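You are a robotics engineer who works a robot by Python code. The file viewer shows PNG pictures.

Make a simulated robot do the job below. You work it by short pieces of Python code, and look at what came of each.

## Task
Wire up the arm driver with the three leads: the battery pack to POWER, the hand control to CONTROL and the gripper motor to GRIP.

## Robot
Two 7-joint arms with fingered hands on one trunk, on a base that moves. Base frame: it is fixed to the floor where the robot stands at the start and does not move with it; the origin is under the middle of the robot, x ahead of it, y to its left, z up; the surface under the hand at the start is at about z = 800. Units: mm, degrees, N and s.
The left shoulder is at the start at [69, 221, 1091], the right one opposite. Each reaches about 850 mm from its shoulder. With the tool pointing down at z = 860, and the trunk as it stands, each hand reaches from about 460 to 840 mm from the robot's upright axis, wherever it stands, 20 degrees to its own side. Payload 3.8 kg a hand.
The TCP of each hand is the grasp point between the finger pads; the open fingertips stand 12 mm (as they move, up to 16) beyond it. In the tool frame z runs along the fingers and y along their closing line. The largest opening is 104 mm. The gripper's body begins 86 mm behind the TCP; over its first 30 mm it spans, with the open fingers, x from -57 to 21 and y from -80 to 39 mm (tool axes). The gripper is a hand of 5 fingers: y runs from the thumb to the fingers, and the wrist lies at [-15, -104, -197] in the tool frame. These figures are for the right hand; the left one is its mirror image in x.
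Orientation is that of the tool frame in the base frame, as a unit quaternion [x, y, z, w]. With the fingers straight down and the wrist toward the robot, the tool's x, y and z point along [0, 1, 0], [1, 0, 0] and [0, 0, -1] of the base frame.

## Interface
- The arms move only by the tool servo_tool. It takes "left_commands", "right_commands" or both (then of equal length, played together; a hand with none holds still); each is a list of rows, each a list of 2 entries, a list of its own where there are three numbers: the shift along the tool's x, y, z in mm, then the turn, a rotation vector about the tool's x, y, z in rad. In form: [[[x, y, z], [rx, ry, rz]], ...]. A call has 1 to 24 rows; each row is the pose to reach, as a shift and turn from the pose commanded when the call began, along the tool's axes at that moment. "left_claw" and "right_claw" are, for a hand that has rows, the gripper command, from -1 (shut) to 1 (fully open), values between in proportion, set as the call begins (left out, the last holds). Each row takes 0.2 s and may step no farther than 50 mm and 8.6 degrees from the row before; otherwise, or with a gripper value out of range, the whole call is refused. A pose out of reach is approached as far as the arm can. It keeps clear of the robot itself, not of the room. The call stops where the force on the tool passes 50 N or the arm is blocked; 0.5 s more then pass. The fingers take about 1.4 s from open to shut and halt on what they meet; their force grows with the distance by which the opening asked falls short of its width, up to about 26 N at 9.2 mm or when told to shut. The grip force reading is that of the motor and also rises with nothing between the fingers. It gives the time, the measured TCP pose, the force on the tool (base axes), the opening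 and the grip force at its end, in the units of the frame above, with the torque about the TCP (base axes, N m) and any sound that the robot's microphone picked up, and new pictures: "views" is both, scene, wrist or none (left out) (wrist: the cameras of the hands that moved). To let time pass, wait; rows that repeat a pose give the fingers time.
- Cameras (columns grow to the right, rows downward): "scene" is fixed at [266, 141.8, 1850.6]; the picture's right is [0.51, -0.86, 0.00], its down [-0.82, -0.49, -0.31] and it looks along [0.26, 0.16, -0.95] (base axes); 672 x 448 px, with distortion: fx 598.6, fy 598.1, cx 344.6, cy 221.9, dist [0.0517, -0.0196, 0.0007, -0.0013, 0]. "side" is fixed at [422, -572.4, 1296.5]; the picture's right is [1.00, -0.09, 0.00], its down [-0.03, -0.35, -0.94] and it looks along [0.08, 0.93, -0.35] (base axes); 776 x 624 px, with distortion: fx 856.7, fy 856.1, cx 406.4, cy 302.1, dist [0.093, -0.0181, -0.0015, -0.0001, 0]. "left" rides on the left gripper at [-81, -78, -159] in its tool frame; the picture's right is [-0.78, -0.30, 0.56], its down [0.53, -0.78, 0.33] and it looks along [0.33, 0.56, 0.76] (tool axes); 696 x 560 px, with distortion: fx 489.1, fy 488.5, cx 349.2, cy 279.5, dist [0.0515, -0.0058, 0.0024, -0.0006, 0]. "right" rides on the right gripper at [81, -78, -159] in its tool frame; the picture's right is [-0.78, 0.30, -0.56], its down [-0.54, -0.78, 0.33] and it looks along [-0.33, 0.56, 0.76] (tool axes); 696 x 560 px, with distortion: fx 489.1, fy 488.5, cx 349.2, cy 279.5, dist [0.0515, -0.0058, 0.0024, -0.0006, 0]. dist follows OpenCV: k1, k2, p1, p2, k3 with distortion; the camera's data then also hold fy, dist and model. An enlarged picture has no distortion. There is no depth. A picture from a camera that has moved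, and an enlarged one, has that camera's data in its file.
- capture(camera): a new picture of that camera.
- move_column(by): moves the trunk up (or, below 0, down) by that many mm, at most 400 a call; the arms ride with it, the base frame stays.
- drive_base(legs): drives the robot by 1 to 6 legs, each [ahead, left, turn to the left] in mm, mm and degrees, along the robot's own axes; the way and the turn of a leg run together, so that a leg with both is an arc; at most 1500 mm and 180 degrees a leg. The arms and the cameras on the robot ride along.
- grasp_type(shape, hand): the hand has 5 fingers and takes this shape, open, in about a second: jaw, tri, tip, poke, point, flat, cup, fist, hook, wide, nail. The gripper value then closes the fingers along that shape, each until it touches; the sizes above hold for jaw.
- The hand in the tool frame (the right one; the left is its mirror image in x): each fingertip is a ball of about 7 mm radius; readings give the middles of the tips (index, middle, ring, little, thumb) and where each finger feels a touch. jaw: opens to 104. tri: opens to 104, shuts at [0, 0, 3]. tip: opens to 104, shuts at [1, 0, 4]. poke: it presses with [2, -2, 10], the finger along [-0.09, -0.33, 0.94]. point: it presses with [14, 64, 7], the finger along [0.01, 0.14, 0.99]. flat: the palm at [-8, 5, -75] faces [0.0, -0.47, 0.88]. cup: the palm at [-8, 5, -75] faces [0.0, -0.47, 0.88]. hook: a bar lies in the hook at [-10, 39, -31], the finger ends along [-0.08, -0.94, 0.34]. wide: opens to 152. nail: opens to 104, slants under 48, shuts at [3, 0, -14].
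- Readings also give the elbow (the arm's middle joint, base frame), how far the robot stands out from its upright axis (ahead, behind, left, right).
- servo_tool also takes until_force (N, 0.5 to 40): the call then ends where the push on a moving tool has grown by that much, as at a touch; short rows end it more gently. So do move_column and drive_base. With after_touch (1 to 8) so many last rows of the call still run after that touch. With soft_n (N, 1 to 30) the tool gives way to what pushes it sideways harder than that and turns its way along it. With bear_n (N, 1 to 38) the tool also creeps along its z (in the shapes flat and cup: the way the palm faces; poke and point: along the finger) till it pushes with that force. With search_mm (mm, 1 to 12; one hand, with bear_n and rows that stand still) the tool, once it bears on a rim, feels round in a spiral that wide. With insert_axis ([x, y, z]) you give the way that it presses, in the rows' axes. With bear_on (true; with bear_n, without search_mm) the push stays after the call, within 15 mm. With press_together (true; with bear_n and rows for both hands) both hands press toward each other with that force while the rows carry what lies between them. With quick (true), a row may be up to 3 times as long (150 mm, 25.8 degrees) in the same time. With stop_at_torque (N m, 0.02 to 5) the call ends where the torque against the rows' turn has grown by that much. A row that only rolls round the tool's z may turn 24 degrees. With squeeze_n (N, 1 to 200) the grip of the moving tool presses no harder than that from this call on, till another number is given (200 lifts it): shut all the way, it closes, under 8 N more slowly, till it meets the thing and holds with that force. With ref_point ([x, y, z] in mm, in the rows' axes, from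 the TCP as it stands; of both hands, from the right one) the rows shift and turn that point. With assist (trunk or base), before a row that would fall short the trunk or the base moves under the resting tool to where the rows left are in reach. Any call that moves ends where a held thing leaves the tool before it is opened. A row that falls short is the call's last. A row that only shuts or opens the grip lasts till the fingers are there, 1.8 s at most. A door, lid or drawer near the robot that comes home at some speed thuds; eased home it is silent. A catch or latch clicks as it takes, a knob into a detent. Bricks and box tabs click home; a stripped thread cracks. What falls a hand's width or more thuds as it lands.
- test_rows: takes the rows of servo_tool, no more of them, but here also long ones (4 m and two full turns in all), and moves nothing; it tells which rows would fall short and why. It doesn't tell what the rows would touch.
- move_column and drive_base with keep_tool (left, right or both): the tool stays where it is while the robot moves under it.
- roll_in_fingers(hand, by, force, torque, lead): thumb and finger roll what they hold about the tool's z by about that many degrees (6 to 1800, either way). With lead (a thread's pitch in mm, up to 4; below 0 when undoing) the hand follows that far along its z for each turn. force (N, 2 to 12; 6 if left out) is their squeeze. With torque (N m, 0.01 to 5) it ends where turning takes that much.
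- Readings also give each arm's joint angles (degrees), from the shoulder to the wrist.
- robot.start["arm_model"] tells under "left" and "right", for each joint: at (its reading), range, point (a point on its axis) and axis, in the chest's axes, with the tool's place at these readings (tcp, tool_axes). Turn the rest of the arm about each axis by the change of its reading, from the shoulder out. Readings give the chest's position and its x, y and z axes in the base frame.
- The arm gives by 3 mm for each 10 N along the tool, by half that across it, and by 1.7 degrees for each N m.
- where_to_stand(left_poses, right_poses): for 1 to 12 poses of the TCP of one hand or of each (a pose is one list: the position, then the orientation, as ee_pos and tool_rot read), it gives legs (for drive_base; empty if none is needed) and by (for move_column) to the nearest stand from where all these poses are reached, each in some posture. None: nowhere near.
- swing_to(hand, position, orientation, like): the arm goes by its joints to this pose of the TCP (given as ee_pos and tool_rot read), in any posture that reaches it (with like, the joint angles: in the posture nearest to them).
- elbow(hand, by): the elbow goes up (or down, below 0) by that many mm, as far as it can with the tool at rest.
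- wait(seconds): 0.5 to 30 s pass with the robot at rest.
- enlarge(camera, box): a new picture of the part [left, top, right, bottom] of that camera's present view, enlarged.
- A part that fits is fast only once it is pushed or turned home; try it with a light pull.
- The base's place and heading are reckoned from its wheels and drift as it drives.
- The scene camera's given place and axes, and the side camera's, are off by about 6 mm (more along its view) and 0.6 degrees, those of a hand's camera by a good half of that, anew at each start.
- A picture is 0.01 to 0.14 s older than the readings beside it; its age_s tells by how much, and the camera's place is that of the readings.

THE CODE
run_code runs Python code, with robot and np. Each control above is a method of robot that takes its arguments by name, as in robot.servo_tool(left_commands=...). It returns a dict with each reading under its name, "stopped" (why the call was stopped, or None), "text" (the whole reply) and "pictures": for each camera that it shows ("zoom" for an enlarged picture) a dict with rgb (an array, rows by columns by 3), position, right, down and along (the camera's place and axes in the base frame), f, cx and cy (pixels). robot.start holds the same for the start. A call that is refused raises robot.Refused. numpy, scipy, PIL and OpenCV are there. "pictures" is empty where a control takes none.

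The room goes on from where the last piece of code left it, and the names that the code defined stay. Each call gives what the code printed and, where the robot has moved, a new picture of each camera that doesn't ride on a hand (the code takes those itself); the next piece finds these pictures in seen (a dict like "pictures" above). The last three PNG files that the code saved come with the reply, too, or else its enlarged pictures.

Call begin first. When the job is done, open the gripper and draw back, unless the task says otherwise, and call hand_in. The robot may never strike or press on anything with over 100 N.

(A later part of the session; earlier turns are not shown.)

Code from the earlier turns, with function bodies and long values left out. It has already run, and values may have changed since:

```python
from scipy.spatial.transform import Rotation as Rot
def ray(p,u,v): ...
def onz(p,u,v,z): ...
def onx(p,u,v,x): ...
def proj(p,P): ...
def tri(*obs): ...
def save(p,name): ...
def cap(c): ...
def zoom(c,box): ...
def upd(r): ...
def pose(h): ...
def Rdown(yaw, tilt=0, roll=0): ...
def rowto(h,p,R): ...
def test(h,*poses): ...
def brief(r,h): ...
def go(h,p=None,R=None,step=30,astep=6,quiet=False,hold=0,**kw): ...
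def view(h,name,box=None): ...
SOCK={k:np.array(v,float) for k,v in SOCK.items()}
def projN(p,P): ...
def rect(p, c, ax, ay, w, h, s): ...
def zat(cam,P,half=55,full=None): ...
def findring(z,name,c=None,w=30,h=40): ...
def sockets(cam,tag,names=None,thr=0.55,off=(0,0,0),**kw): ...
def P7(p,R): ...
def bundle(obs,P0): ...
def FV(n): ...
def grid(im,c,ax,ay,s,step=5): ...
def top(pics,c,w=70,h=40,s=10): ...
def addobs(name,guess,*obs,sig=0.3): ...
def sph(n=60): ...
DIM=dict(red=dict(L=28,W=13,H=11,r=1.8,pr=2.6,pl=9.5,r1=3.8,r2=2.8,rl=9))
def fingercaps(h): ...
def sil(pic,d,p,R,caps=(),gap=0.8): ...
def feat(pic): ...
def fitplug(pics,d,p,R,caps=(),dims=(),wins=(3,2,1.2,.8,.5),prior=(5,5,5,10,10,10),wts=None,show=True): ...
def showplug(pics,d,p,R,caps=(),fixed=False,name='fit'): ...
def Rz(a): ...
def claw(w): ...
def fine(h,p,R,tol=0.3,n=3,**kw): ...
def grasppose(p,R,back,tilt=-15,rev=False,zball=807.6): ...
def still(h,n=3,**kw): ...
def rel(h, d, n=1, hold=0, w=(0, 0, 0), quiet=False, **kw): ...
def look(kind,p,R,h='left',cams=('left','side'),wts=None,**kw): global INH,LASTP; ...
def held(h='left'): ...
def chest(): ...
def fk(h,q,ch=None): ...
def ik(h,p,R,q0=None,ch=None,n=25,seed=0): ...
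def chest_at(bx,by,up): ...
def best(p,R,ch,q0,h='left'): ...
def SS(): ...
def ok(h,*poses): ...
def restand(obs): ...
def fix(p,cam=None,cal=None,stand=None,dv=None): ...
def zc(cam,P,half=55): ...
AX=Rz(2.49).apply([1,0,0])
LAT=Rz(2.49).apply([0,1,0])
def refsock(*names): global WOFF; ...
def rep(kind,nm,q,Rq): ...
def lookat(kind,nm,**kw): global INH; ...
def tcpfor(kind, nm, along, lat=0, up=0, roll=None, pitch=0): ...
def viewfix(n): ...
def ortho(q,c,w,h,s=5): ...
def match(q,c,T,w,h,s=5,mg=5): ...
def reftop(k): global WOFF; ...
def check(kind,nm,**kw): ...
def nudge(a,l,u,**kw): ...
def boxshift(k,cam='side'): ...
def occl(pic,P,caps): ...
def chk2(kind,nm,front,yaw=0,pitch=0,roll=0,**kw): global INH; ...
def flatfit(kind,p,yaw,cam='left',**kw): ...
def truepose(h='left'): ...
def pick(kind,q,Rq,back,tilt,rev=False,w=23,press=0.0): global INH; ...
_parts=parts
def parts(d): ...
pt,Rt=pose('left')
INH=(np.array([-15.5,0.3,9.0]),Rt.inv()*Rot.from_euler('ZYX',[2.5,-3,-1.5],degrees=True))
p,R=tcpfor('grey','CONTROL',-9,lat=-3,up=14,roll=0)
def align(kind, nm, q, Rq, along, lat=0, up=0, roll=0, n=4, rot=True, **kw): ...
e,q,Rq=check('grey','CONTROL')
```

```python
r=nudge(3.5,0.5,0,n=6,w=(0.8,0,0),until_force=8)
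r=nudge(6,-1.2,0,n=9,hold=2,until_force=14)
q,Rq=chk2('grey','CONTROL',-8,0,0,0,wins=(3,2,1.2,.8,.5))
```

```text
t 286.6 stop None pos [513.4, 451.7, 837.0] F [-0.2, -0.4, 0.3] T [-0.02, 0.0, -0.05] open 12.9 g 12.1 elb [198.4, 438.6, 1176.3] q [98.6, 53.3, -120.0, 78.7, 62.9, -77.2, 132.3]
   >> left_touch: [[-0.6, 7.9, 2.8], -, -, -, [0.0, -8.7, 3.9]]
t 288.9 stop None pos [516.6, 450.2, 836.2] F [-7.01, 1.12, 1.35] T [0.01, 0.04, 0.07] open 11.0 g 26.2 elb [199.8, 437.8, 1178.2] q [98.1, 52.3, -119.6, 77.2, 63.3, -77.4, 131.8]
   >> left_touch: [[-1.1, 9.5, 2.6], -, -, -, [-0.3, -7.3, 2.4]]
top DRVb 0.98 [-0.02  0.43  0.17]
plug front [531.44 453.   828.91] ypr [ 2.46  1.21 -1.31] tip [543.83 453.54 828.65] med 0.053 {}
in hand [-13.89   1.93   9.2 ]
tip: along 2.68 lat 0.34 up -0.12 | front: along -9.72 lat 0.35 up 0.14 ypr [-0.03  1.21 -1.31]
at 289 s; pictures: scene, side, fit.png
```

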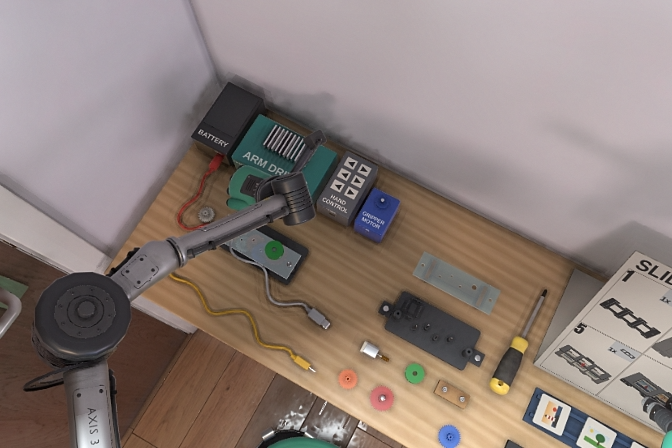

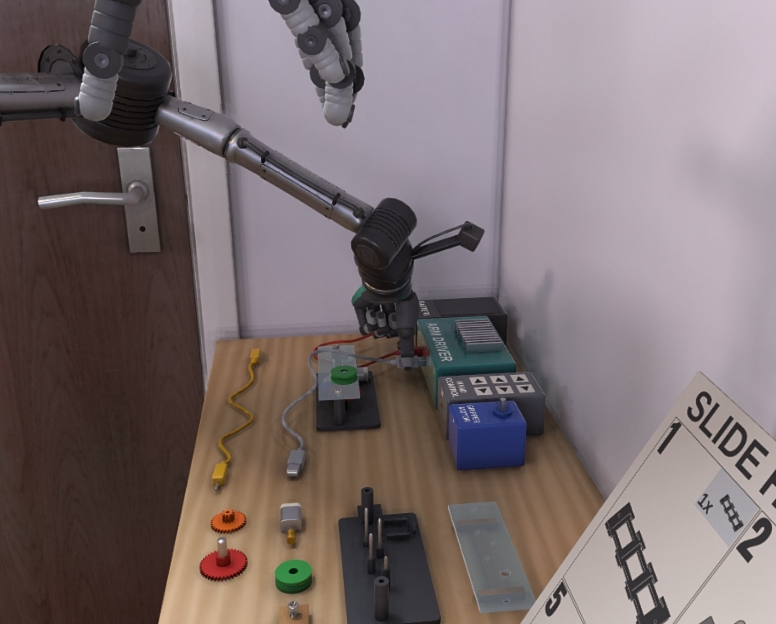

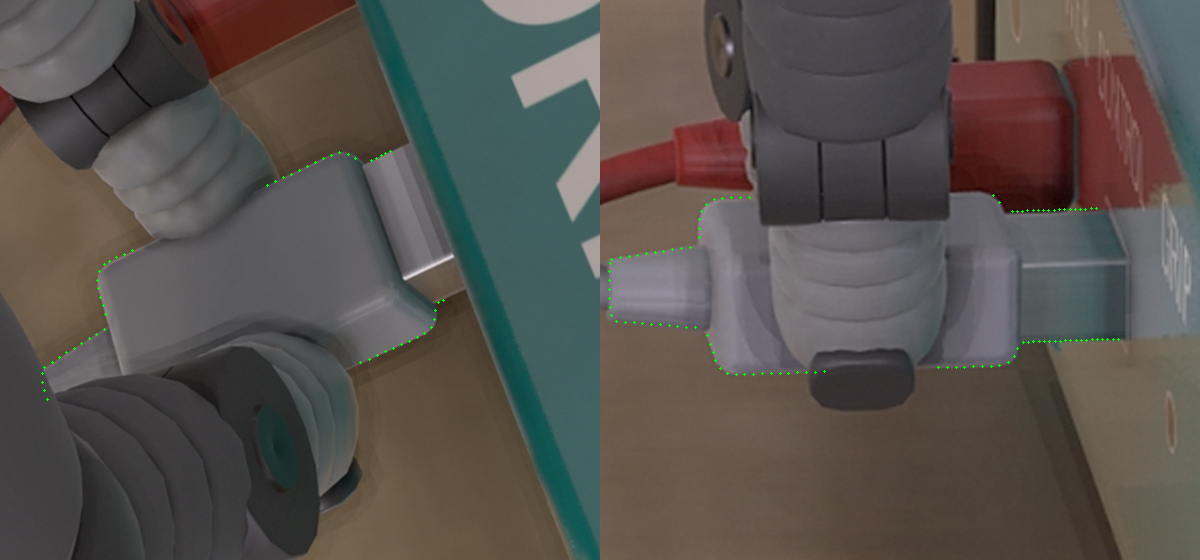

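```python
r=nudge(6.5,-0.6,-0.3,n=10,hold=2,until_force=9)
q,Rq=chk2('grey','CONTROL',-6.5,0,1,-1,wins=(4,3,2,1.2,.8,.5));boxshift('DRVa')
```

```text
t 291.5 stop None pos [522.0, 450.8, 835.3] F [-11.14, 0.89, 1.3] T [0.05, 0.03, 0.05] open 11.1 g 25.8 elb [207.2, 432.6, 1175.6] q [97.5, 51.1, -119.2, 75.1, 63.9, -77.1, 130.9]
   >> left_touch: [[-0.7, 9.7, 3.2], -, -, -, [1.0, -6.9, 2.7]]
top DRVb 0.97 [-1.05  1.11  0.58]
plug front [536.03 453.23 828.72] ypr [ 1.44 -0.08 -1.43] tip [548.42 453.54 828.74] med 0.048 {}
in hand [-13.2    1.53   8.32]
tip: along 7.26 lat 0.14 up -0.03 | front: along -5.13 lat 0.37 up -0.05 ypr [-1.05 -0.08 -1.43]
DRVa side 0.97 along 0.02 lat -0.88
at 292 s; pictures: scene, side, fit.png
```

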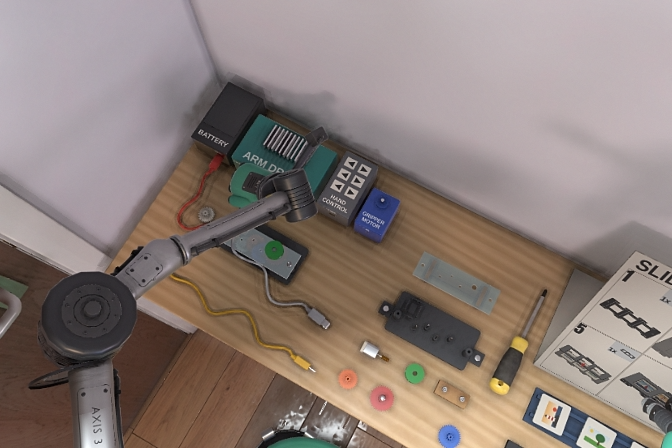

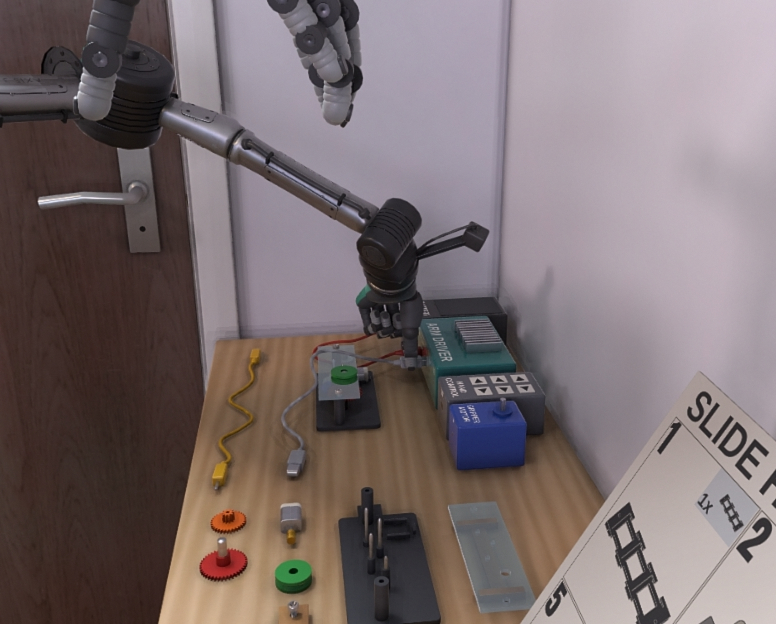

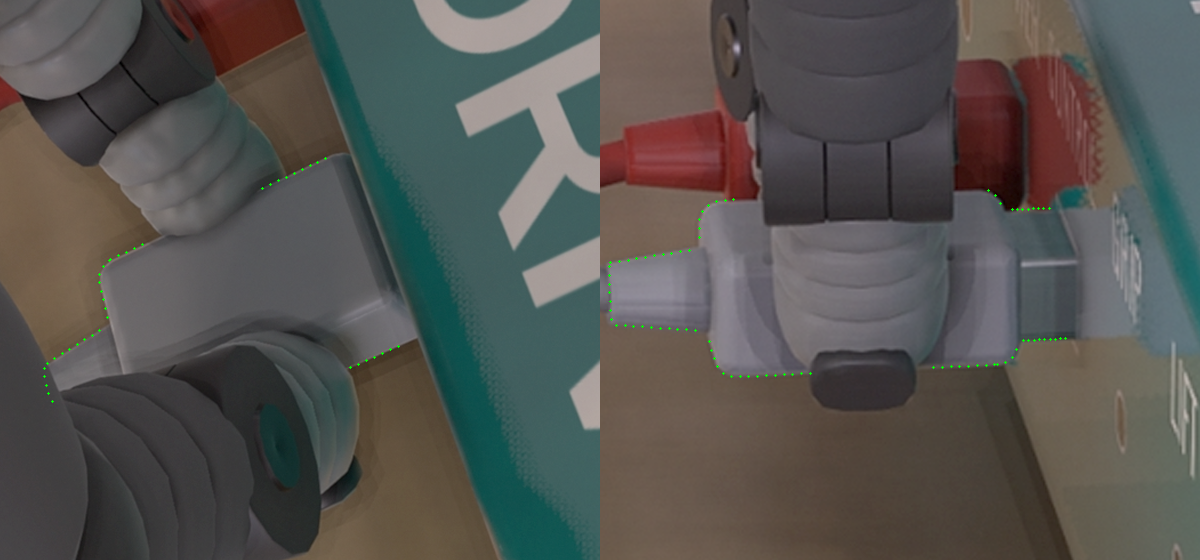

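```python
r=nudge(6.3,-0.5,0,n=10,hold=3,until_force=8)
q,Rq=chk2('grey','CONTROL',-0.5,0,0,-1,wins=(3,2,1.2,.8,.5))
```

```text
t 294.3 stop None pos [526.6, 450.5, 835.0] F [-14.46, 0.95, 1.8] T [0.03, 0.07, -0.01] open 11.1 g 26.2 elb [210.8, 428.2, 1174.2] q [96.9, 50.0, -118.7, 73.1, 64.3, -76.9, 130.1]
   >> left_touch: [[0.0, 8.8, 3.3], -, -, -, [0.5, -7.4, 1.5]]
   >> heard: snap
top DRVb 0.98 [-0.77  0.14  0.2 ]
plug front [541.22 453.6  828.57] ypr [ 2.61 -0.08 -1.25] tip [553.6  454.17 828.59] med 0.055 {}
in hand [-13.87   2.18   8.22]
tip: along 12.47 lat 0.55 up -0.18 | front: along 0.07 lat 0.52 up -0.19 ypr [ 0.12 -0.08 -1.25]
at 294 s; pictures: scene, side, fit.png
```

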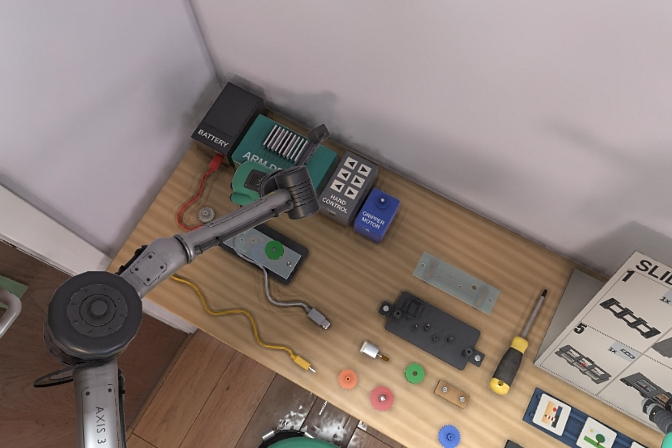

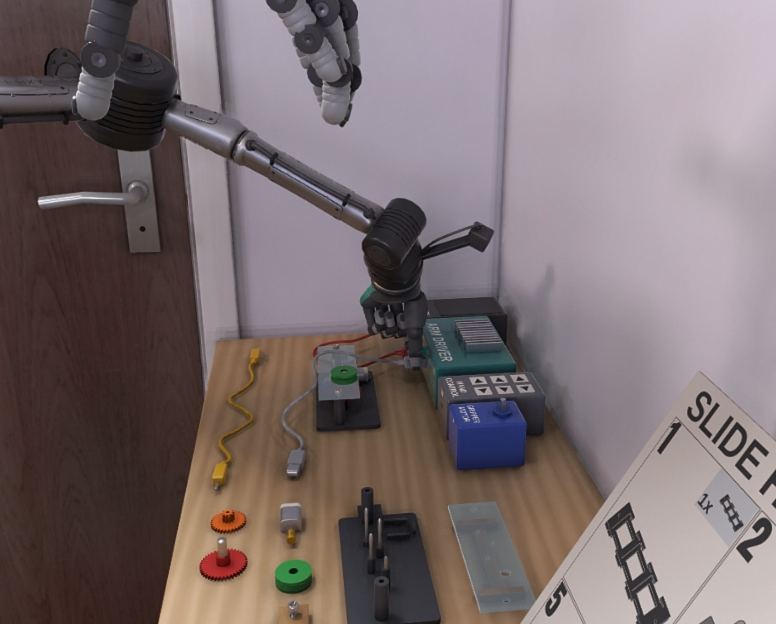

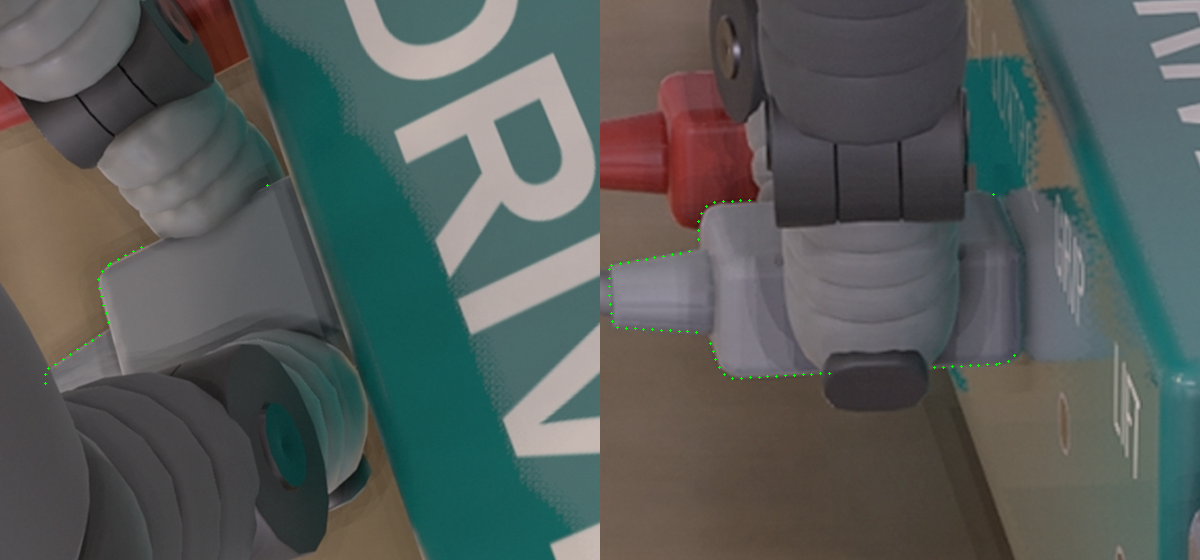

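```python
r=nudge(-7.5,1.5,0,n=7,hold=3)
r=still('left',4,left_claw=claw(18.5))
r=nudge(-2,0,14,n=6,until_force=4)
if not r['stopped']:
    r=nudge(-15,-10,60,n=4,hold=1)
    WOFF=np.zeros(3)
    s_,d_=SS();b,e_=tri((s_,316,316),(d_,297,458));print(b,e_)
    way=[([450,350,925],Rdown(45,-8)),([b[0],b[1]+5,865],Rdown(-12,-6))]
    if ok('left',*way):
        for w in way: r=go('left',*w,step=20,astep=5,hold=1,left_claw=claw(27))
    q,Rq,_=flatfit('grey',[b[0]-3,b[1]-14],-102,wins=(6,4,3,2,1.2,.8,.5))
    view('left','a')
```

```text
t 296.5 stop None pos [525.5, 451.9, 835.3] F [-2.65, 0.32, 0.26] T [0.03, 0.01, -0.06] open 11.3 g 26.4 elb [203.6, 430.6, 1174.6] q [97.2, 51.3, -118.7, 75.0, 63.4, -76.8, 130.7]
   >> left_touch: [[-0.4, 8.2, 3.4], -, -, -, [-2.2, -6.6, 1.6]]
t 298.0 stop None pos [525.9, 451.6, 835.0] F [-0.47, 0.21, 0.38] T [0.04, 0.0, 0.0] open 20.8 g 0.0 elb [204.9, 431.1, 1175.5] q [97.2, 51.2, -118.6, 74.9, 63.5, -76.8, 130.8]
   >> left_touch: [[-1.1, 23.6, -1.4], -, -, -, -]
t 299.7 stop None pos [523.5, 451.1, 848.9] F [-0.5, 0.0, 0.6] T [-0.01, -0.01, -0.02] open 17.5 g 0.0 elb [198.3, 435.2, 1180.7] q [98.7, 52.5, -118.1, 76.8, 63.3, -78.5, 130.3]
t 301.2 stop None pos [509.5, 441.0, 909.0] F [0.5, -0.1, 0.7] T [0.0, -0.01, 0.01] open 17.5 g 0.0 elb [179.2, 452.4, 1205.0] q [105.4, 57.1, -116.6, 85.6, 63.7, -86.3, 129.7]
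[380.08 258.68 807.5 ] [0.03, 0.03]
t 303.9 stop None pos [451.6, 350.5, 926.0] F [-0.7, -0.1, -0.8] T [0.0, 0.0, -0.03] open 29.3 g 0.1 elb [96.2, 500.0, 1195.4] q [112.0, 76.4, -119.2, 119.8, 47.6, -71.9, 101.6]
   err [1.6 0.5 1. ] [0.17 0.24 0.24]
t 306.7 stop None pos [378.1, 262.6, 865.1] F [-0.6, 0.6, -0.7] T [-0.01, 0.02, 0.05] open 29.3 g 0.0 elb [40.7, 510.9, 1177.6] q [103.5, 87.1, -122.1, 128.6, 50.9, -38.2, 48.5]
   err [-1.98 -1.08  0.1 ] [-0.21 -0.11  0.13]
plug front [375.99 242.86 806.3 ] ypr [-97.74   0.     0.  ] tip [374.32 230.57 806.3 ] med 0.057 {}
at 307 s; pictures: scene, side, fit.png, a.png
```

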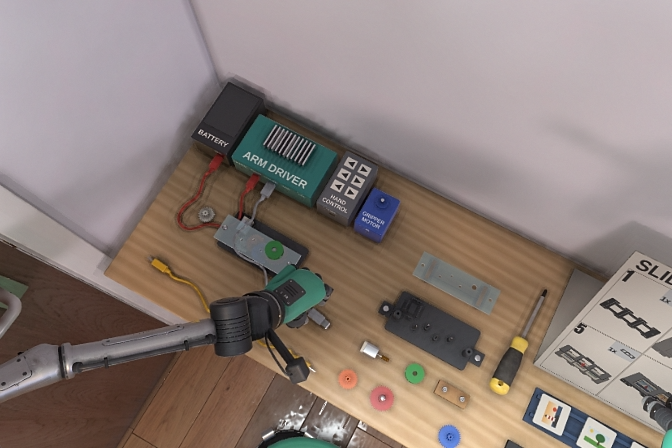

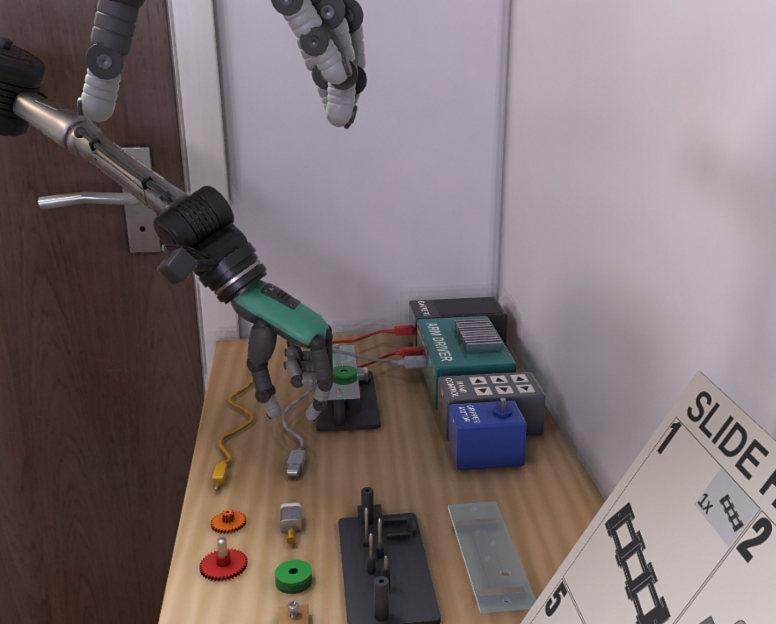

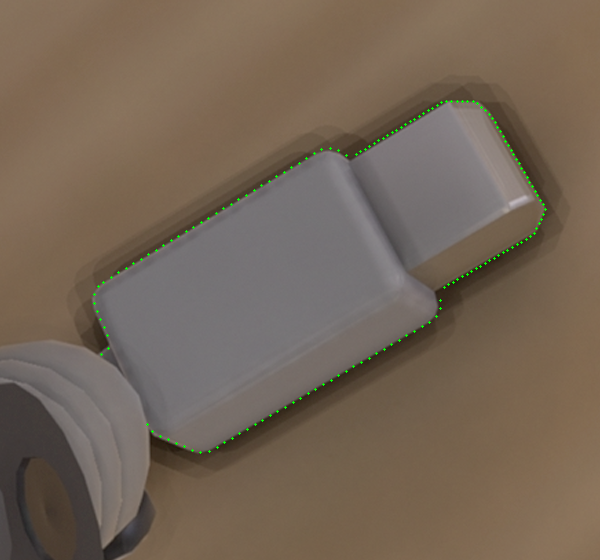

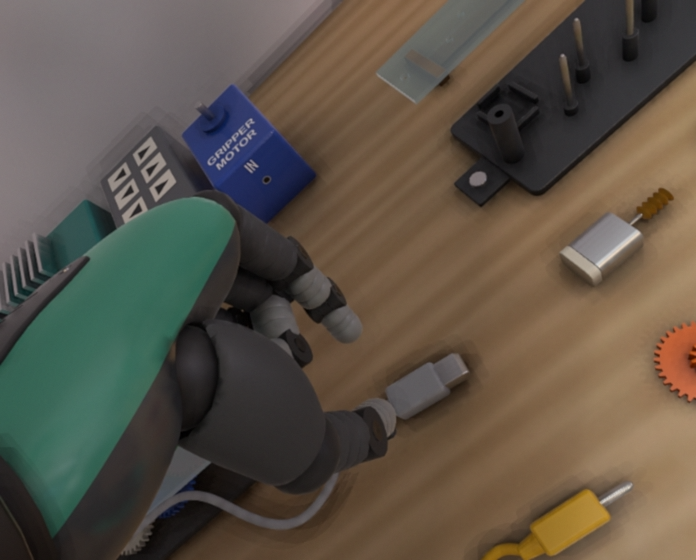

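```python
res_=pick('grey',q,Rq,17.5,-6,w=26)
if res_:
    r=rel('left',[0,0,20],n=5,hold=2)
    q,Rq,d=look('grey',*held(),show=False)
    way=[([385,290,900],Rdown(10,-8)),([420,320,945],Rdown(55,-8)),([480,325,915],Rdown(92,-7))]
    if ok('left',*way):
        for w in way:
            r=go('left',*w,step=8,astep=3)
            if r['stopped']:break
    r=still('left',3)
    save(zc('side',[450,380,860],100),'a')
```

```text
t 308.6 stop None pos [380.9, 261.7, 827.6] F [0.05, 0.06, -0.14] T [0.03, 0.01, 0.01] open 26.0 g 0.1 elb [65.1, 506.7, 1170.6] q [97.8, 82.6, -123.5, 125.7, 38.3, -35.8, 62.9]
   err [1.91 0.51 0.09] [-0.42  0.01 -0.29]
plug front [376.89 242.9  806.3 ] ypr [-97.92   0.     0.  ] tip [375.18 230.62 806.3 ] med 0.067 {}
delta [  0.08   1.07 -15.37]
t 311.0 stop None pos [380.2, 260.7, 817.2] F [0.4, -0.3, -0.4] T [-0.01, 0.01, -0.01] open 26.0 g 0.0 elb [66.0, 504.1, 1166.6] q [96.0, 81.6, -123.7, 124.3, 35.6, -34.5, 65.3]
t 313.3 stop stopped in row 9 (left hand): the force on the tool changed by as much as was asked; the commanded pose now lies on the row's line, as far along as the tool got pos [379.3, 261.7, 812.9] F [0.2, 0.2, 0.6] T [-0.01, 0.02, -0.02] open 26.6 g 0.0 elb [69.6, 506.9, 1169.8] q [95.4, 81.2, -123.6, 123.8, 34.9, -34.1, 65.8]
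   >> left_touch: [-, -, -, -, [6.3, -24.1, 11.6]]
   >> stopped in row 9 (left hand): the force on the tool changed by as much as was asked; the commanded pose now lies on the row's line, as far along as the tool got
t 315.2 stop None pos [379.6, 261.3, 812.2] F [-0.31, -0.03, 0.76] T [-0.03, -0.02, 0.01] open 10.7 g 25.3 elb [69.1, 506.5, 1169.7] q [95.2, 81.3, -123.6, 124.0, 34.6, -34.1, 66.1]
   >> left_touch: [[-0.9, 8.5, 4.3], -, -, -, [0.1, -6.9, 3.0]]
t 316.7 stop None pos [380.3, 261.1, 831.1] F [-0.27, -0.02, -0.18] T [0.0, -0.01, 0.04] open 10.7 g 25.6 elb [60.1, 506.7, 1167.2] q [97.3, 83.3, -122.2, 126.0, 39.4, -36.2, 61.7]
   >> left_touch: [[-1.0, 8.8, 4.1], -, -, -, [0.5, -6.8, 2.9]]
plug front [378.02 244.78 826.13] ypr [-103.29   -4.14    0.81] tip [375.17 232.74 827.02] med 0.09 {}
in hand [-15.82   0.02   6.78]
t 319.1 stop None pos [383.1, 289.4, 899.6] F [0.6, -0.5, 0.2] T [0.02, 0.02, 0.01] open 10.2 g 26.2 elb [22.2, 512.5, 1177.4] q [101.8, 90.7, -114.5, 133.4, 44.2, -52.5, 71.5]
   >> left_touch: [[-0.7, 9.6, 3.9], -, -, -, [-1.9, -7.5, 3.1]]
   err [-1.9 -0.6 -0.4] [ 0.44 -0.15  0.1 ]
t 322.6 stop None pos [421.2, 321.3, 945.8] F [-0.3, 0.0, -0.6] T [-0.02, -0.02, -0.03] open 10.4 g 25.5 elb [104.8, 494.4, 1196.3] q [107.2, 74.8, -110.9, 126.9, 48.8, -86.3, 114.3]
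   >> left_touch: [[-0.1, 8.9, 3.6], -, -, -, [4.4, -6.4, 2.1]]
   err [1.2 1.3 0.8] [-0.02 -0.04  0.13]
t 325.6 stop None pos [481.3, 325.5, 916.2] F [-0.3, 0.1, -0.4] T [-0.02, 0.03, 0.0] open 10.6 g 26.4 elb [206.1, 429.9, 1191.8] q [98.5, 50.8, -106.4, 98.0, 61.3, -100.8, 142.1]
   >> left_touch: [[-0.8, 8.2, 3.0], -, -, -, [-1.6, -7.9, 2.5]]
   err [1.3 0.5 1.2] [0.21 0.24 0.08]
t 326.3 stop None pos [481.0, 325.4, 916.3] F [-0.26, -0.01, -0.1] T [0.0, 0.01, -0.01] open 10.6 g 26.0 elb [206.0, 432.0, 1193.2] q [98.6, 50.8, -106.4, 98.1, 61.2, -100.8, 142.1]
   >> left_touch: [[-1.3, 9.2, 2.5], -, -, -, [-1.0, -6.9, 3.6]]
at 326 s; pictures: scene, side, a.png
```

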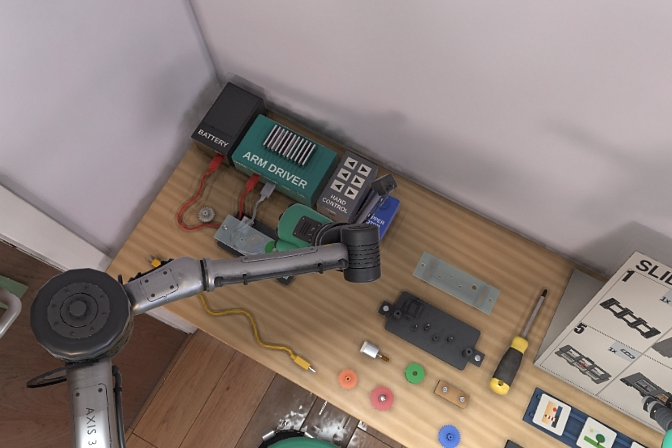

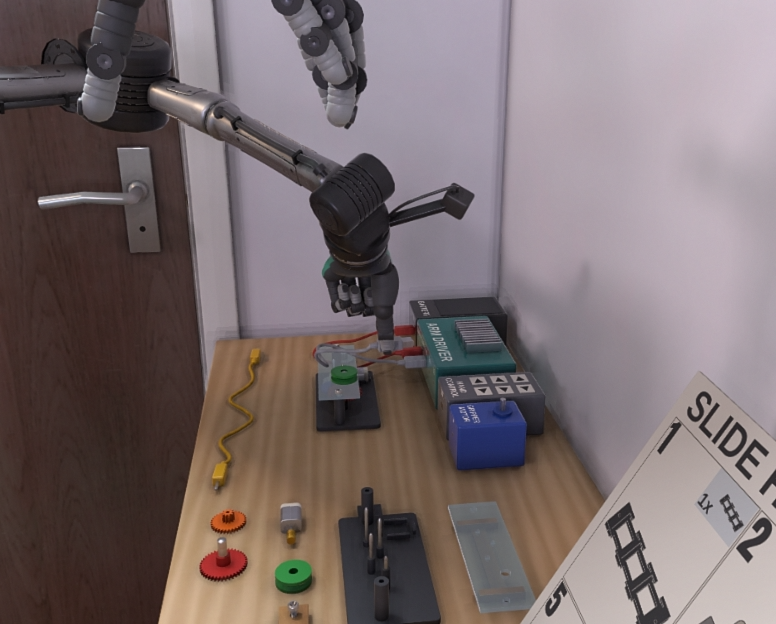

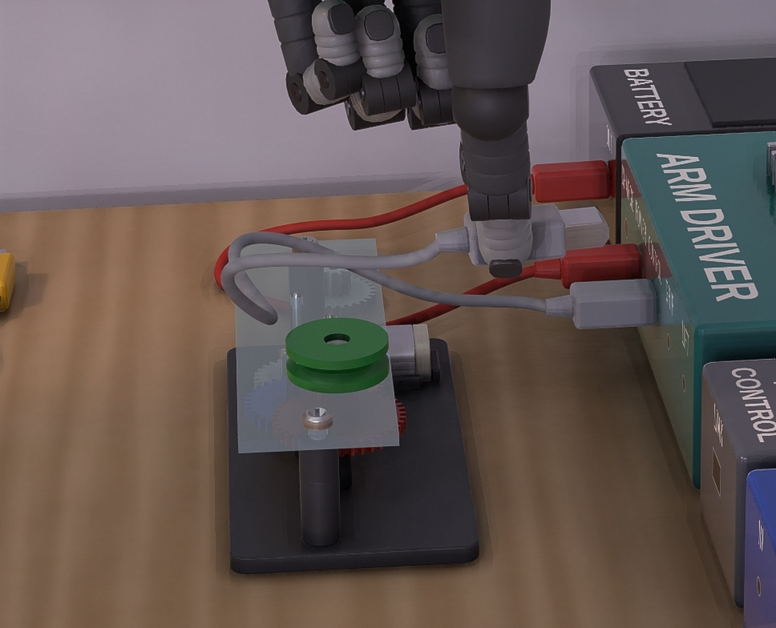

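```python
r=go('left',[503,325,850],Rdown(93,-5),step=5,astep=2,hold=2,until_force=4)
e,q,Rq=check('grey','LINK',wins=(4,3,2,1.2,.8,.5))
```

```text
t 329.7 stop None pos [502.9, 325.6, 849.9] F [0.33, -0.05, -0.14] T [-0.01, -0.02, -0.03] open 10.3 g 25.8 elb [232.4, 403.8, 1164.6] q [91.9, 43.6, -108.4, 85.2, 60.5, -93.8, 141.5]
   >> left_touch: [[-0.5, 7.3, 3.1], -, -, -, [-2.3, -7.8, 3.0]]
   err [-0.1  0.6 -0.1] [ 0.09 -0.16  0.21]
top CTL 0.98 [0.16 0.82 0.39]
plug front [522.76 329.79 842.39] ypr [ 9.33 -0.01  0.54] tip [534.99 331.8  842.39] med 0.043 {}
in hand [-19.31   3.06   9.29]
tip: along -11.71 lat 4.52 up 13.95 | front: along -24.02 lat 3.04 up 13.95 ypr [ 6.84 -0.01  0.54]
at 330 s; pictures: scene, side, fit.png
```

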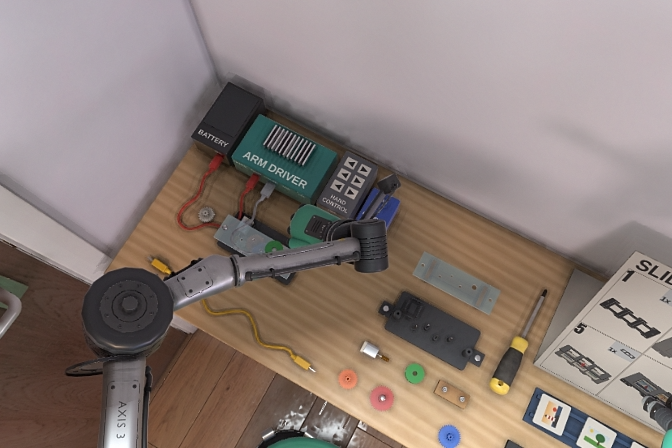

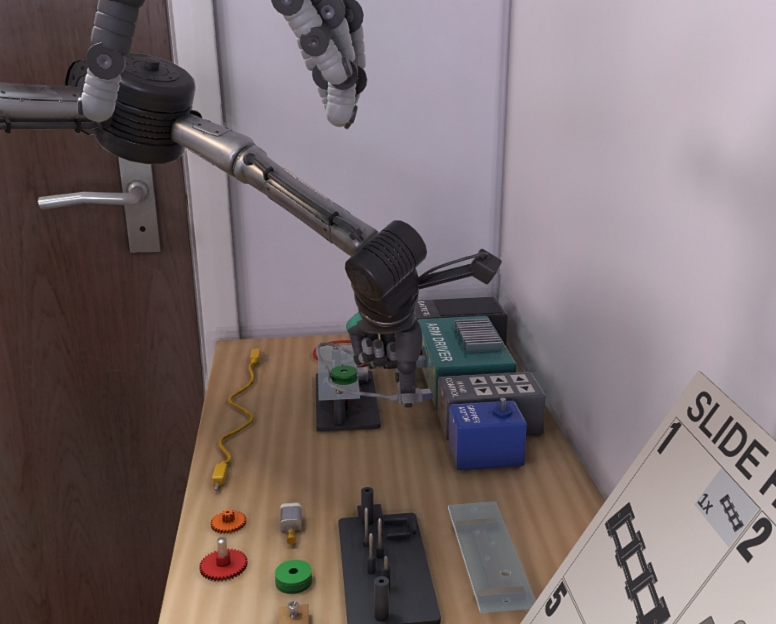

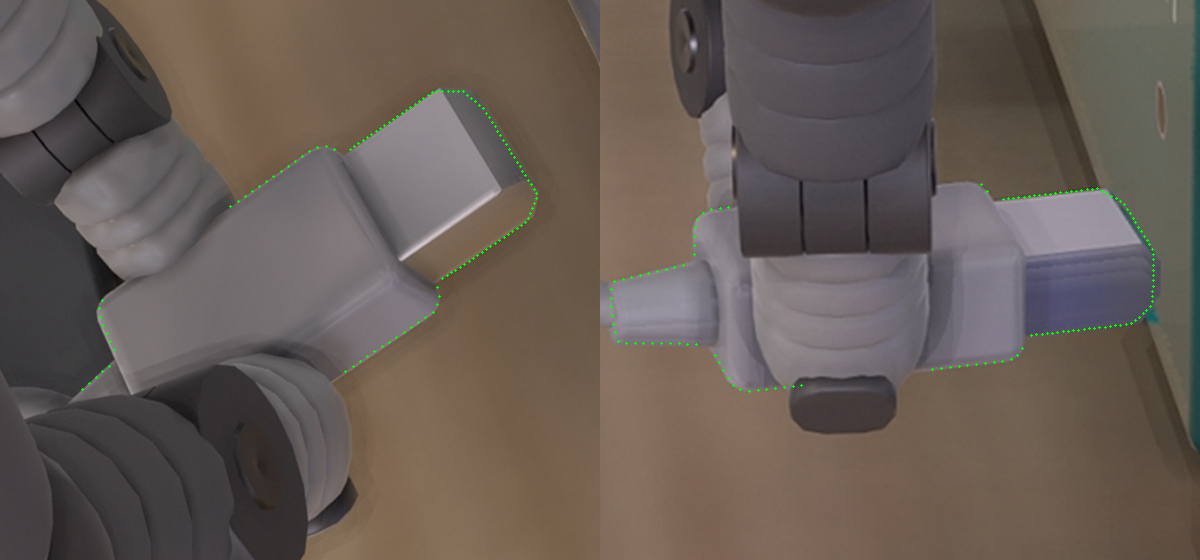

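```python
r=align('grey','LINK',q,Rq,-6,n=8,until_force=4)
e,q,Rq=check('grey','LINK',show=False,wins=(4,3,2,1.2,.8,.5))
r=align('grey','LINK',q,Rq,-2,lat=0.3)
e,q,Rq=check('grey','LINK')
```

```text
t 331.9 stop None pos [508.4, 324.7, 835.5] F [0.16, -0.45, 0.19] T [0.0, -0.01, 0.02] open 10.2 g 26.5 elb [226.1, 408.0, 1159.9] q [90.8, 44.5, -109.1, 85.8, 57.7, -88.8, 136.6]
   >> left_touch: [[-0.1, 8.0, 3.3], -, -, -, [0.1, -8.4, 3.0]]
top CTL 0.97 [0.51 1.29 0.7 ]
plug front [527.25 324.04 827.78] ypr [-6.04  1.33 -0.21] tip [539.58 322.74 827.49] med 0.048 {}
in hand [-18.11   0.72   9.31]
tip: along -7.53 lat -4.73 up -0.95 | front: along -19.79 lat -2.89 up -0.66 ypr [-8.53  1.33 -0.21]
t 333.3 stop None pos [511.7, 323.8, 835.7] F [0.02, 0.32, 0.03] T [-0.05, 0.02, 0.02] open 10.2 g 26.7 elb [234.2, 395.9, 1156.4] q [91.5, 41.6, -109.6, 81.8, 61.3, -91.5, 142.9]
   >> left_touch: [[-0.4, 8.2, 3.4], -, -, -, [-0.8, -7.7, 2.9]]
top CTL 0.97 [-0.39  1.    0.55]
plug front [531.47 326.82 828.06] ypr [2.52 0.24 0.18] tip [543.86 327.37 828.  ] med 0.046 {}
in hand [-19.02   1.48   9.73]
tip: along -3.05 lat -0.29 up -0.44 | front: along -15.45 lat -0.29 up -0.39 ypr [0.03 0.24 0.18]
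at 333 s; pictures: scene, side, fit.png
```

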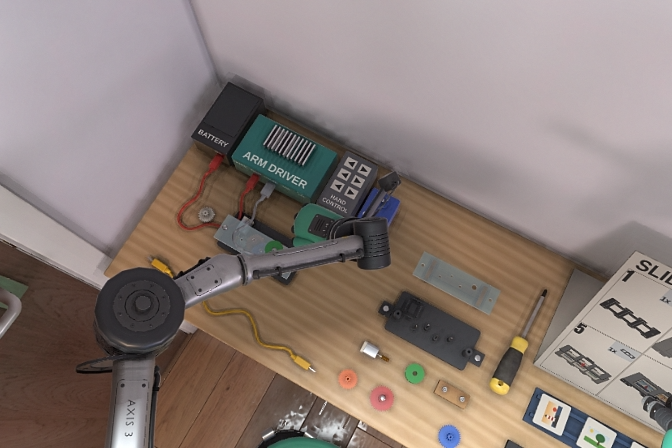

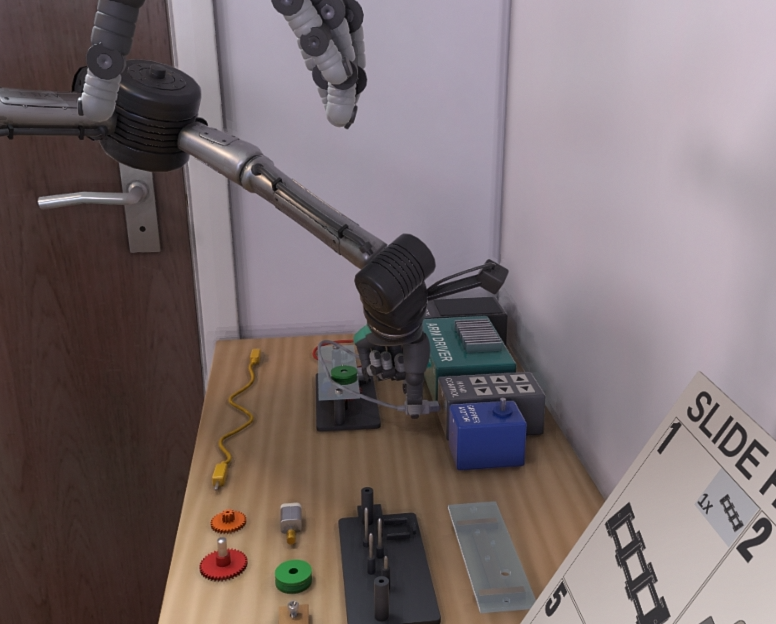

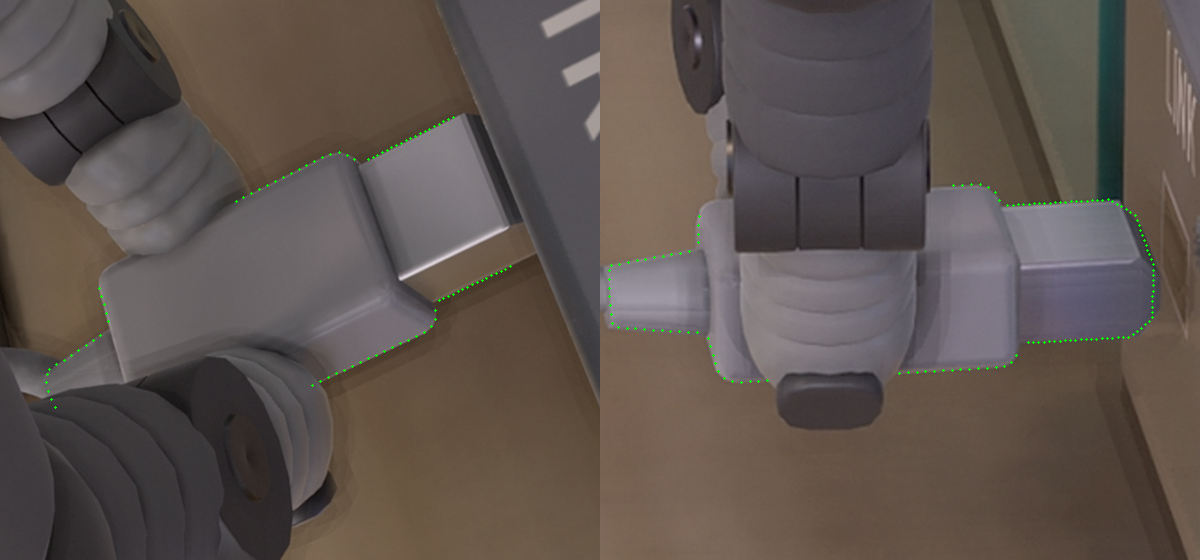

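```python
r=nudge(2,0.5,0.45,n=2,hold=2,quiet=True)
e,q,Rq=check('grey','LINK',show=False)
if abs(e[1]-0.2)<0.8 and abs(e[2])<0.8:
    r=nudge(-e[0]+2,0.2-e[1],-e[2],n=5,until_force=8)
    r=nudge(7,-1.3,0,n=10,hold=2,until_force=14)
    q,Rq=chk2('grey','LINK',-8.5,0,0,0,wins=(4,3,2,1.2,.8,.5));boxshift('CTL')
```

```text
top CTL 0.98 [0.12 0.82 0.39]
plug front [533.45 327.97 828.39] ypr [2.32 0.21 0.05] tip [545.84 328.47 828.34] med 0.057 {}
in hand [-18.55   0.4    9.26]
tip: along -1.02 lat 0.72 up -0.10 | front: along -13.42 lat 0.76 up -0.05 ypr [-0.17  0.21  0.05]
t 335.7 stop None pos [518.3, 323.6, 835.4] F [-1.4, -0.9, -0.1] T [-0.01, 0.03, 0.0] open 10.3 g 26.1 elb [238.3, 390.9, 1156.8] q [91.4, 40.9, -109.3, 80.2, 61.4, -91.3, 142.0]
   >> left_touch: [[-0.7, 8.6, 2.4], -, -, -, [-0.4, -8.5, 2.7]]
t 338.3 stop None pos [522.4, 325.2, 836.5] F [-5.03, 0.87, 0.31] T [-0.02, 0.03, 0.02] open 10.2 g 26.2 elb [241.3, 388.5, 1155.2] q [91.0, 39.8, -108.9, 78.3, 61.6, -91.2, 141.2]
   >> left_touch: [[-2.4, 9.5, 3.1], -, -, -, [0.2, -7.5, 3.2]]
top CTL 0.96 [0.36 1.73 0.79]
plug front [540.82 327.65 828.91] ypr [ 3.1   0.74 -0.76] tip [553.21 328.32 828.75] med 0.065 {}
in hand [-17.68   1.02   9.46]
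tip: along 6.33 lat 0.26 up 0.31 | front: along -6.07 lat 0.12 up 0.47 ypr [ 0.61  0.74 -0.76]
CTL side 0.97 along -0.13 lat -0.60
at 338 s; pictures: scene, side, fit.png
```

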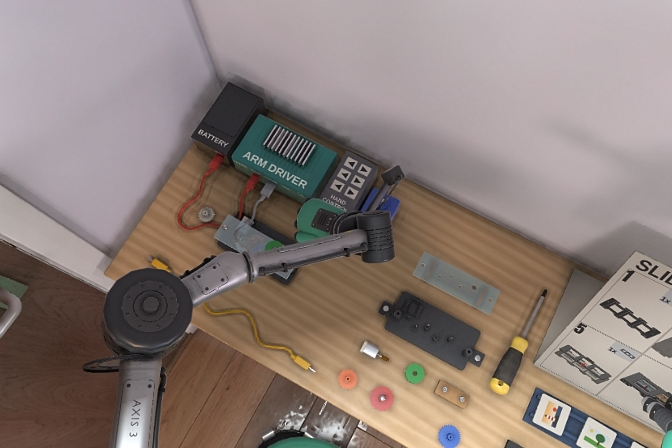

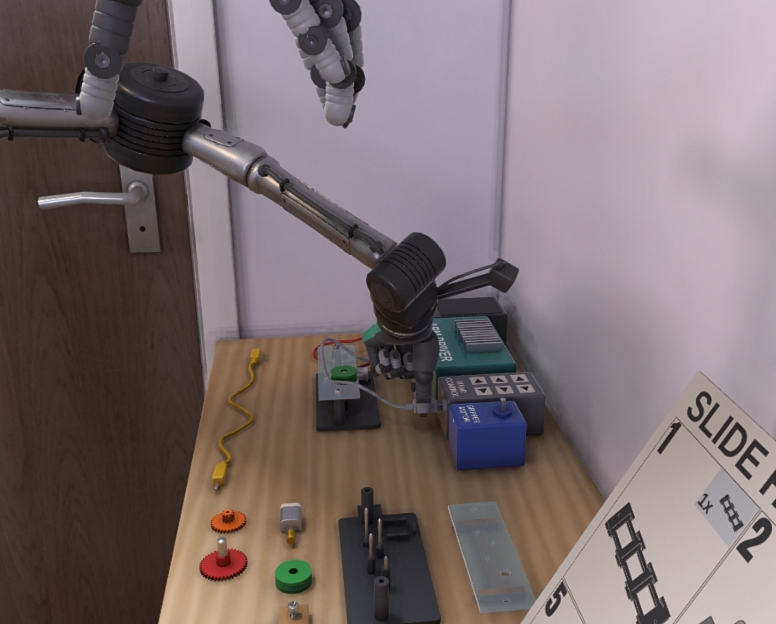

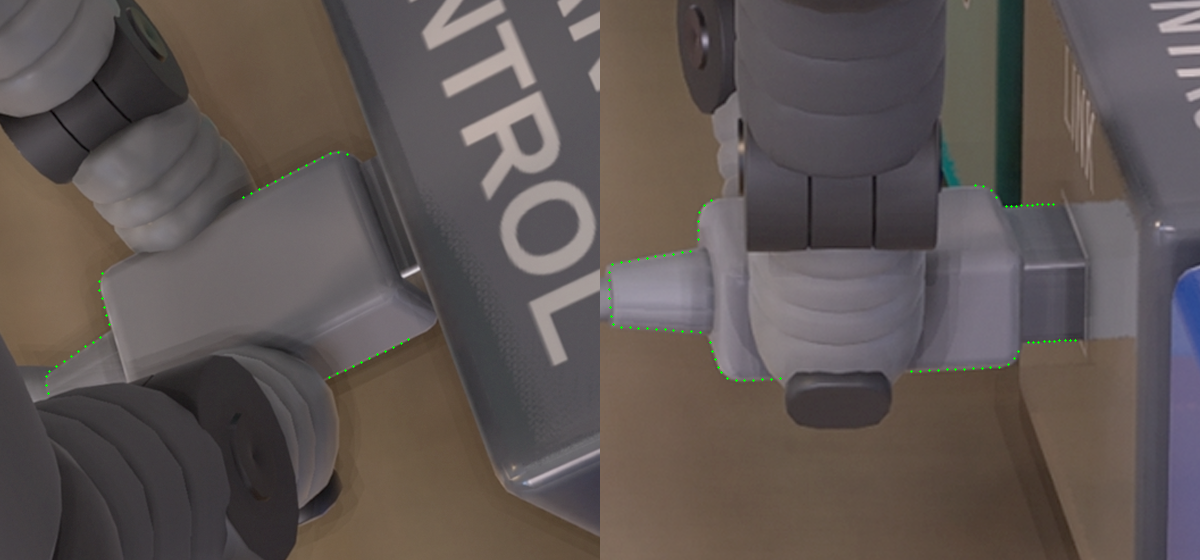

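```python
r=nudge(9.5,-0.6,-0.4,n=14,hold=3,until_force=10)
q,Rq=chk2('grey','LINK',-0.5,0,0,-1,wins=(3,2,1.2,.8,.5));boxshift('CTL')
```

```text
t 341.9 stop None pos [530.4, 324.4, 836.0] F [-11.72, 1.35, 0.63] T [0.06, 0.01, 0.04] open 10.1 g 26.0 elb [247.0, 382.0, 1152.1] q [90.6, 38.6, -108.5, 75.8, 61.6, -90.7, 140.3]
   >> left_touch: [[-1.1, 9.4, 2.9], -, -, -, [0.1, -7.3, 2.9]]
   >> heard: snap
top CTL 0.95 [0.17 0.96 0.43]
plug front [546.73 328.02 828.62] ypr [ 2.69 -0.08 -0.87] tip [559.11 328.6  828.64] med 0.041 {}
in hand [-15.69   2.29   9.09]
tip: along 12.25 lat 0.28 up 0.20 | front: along -0.15 lat 0.24 up 0.18 ypr [ 0.2  -0.08 -0.87]
CTL side 0.96 along -0.13 lat -0.60
at 342 s; pictures: scene, side, fit.png
```

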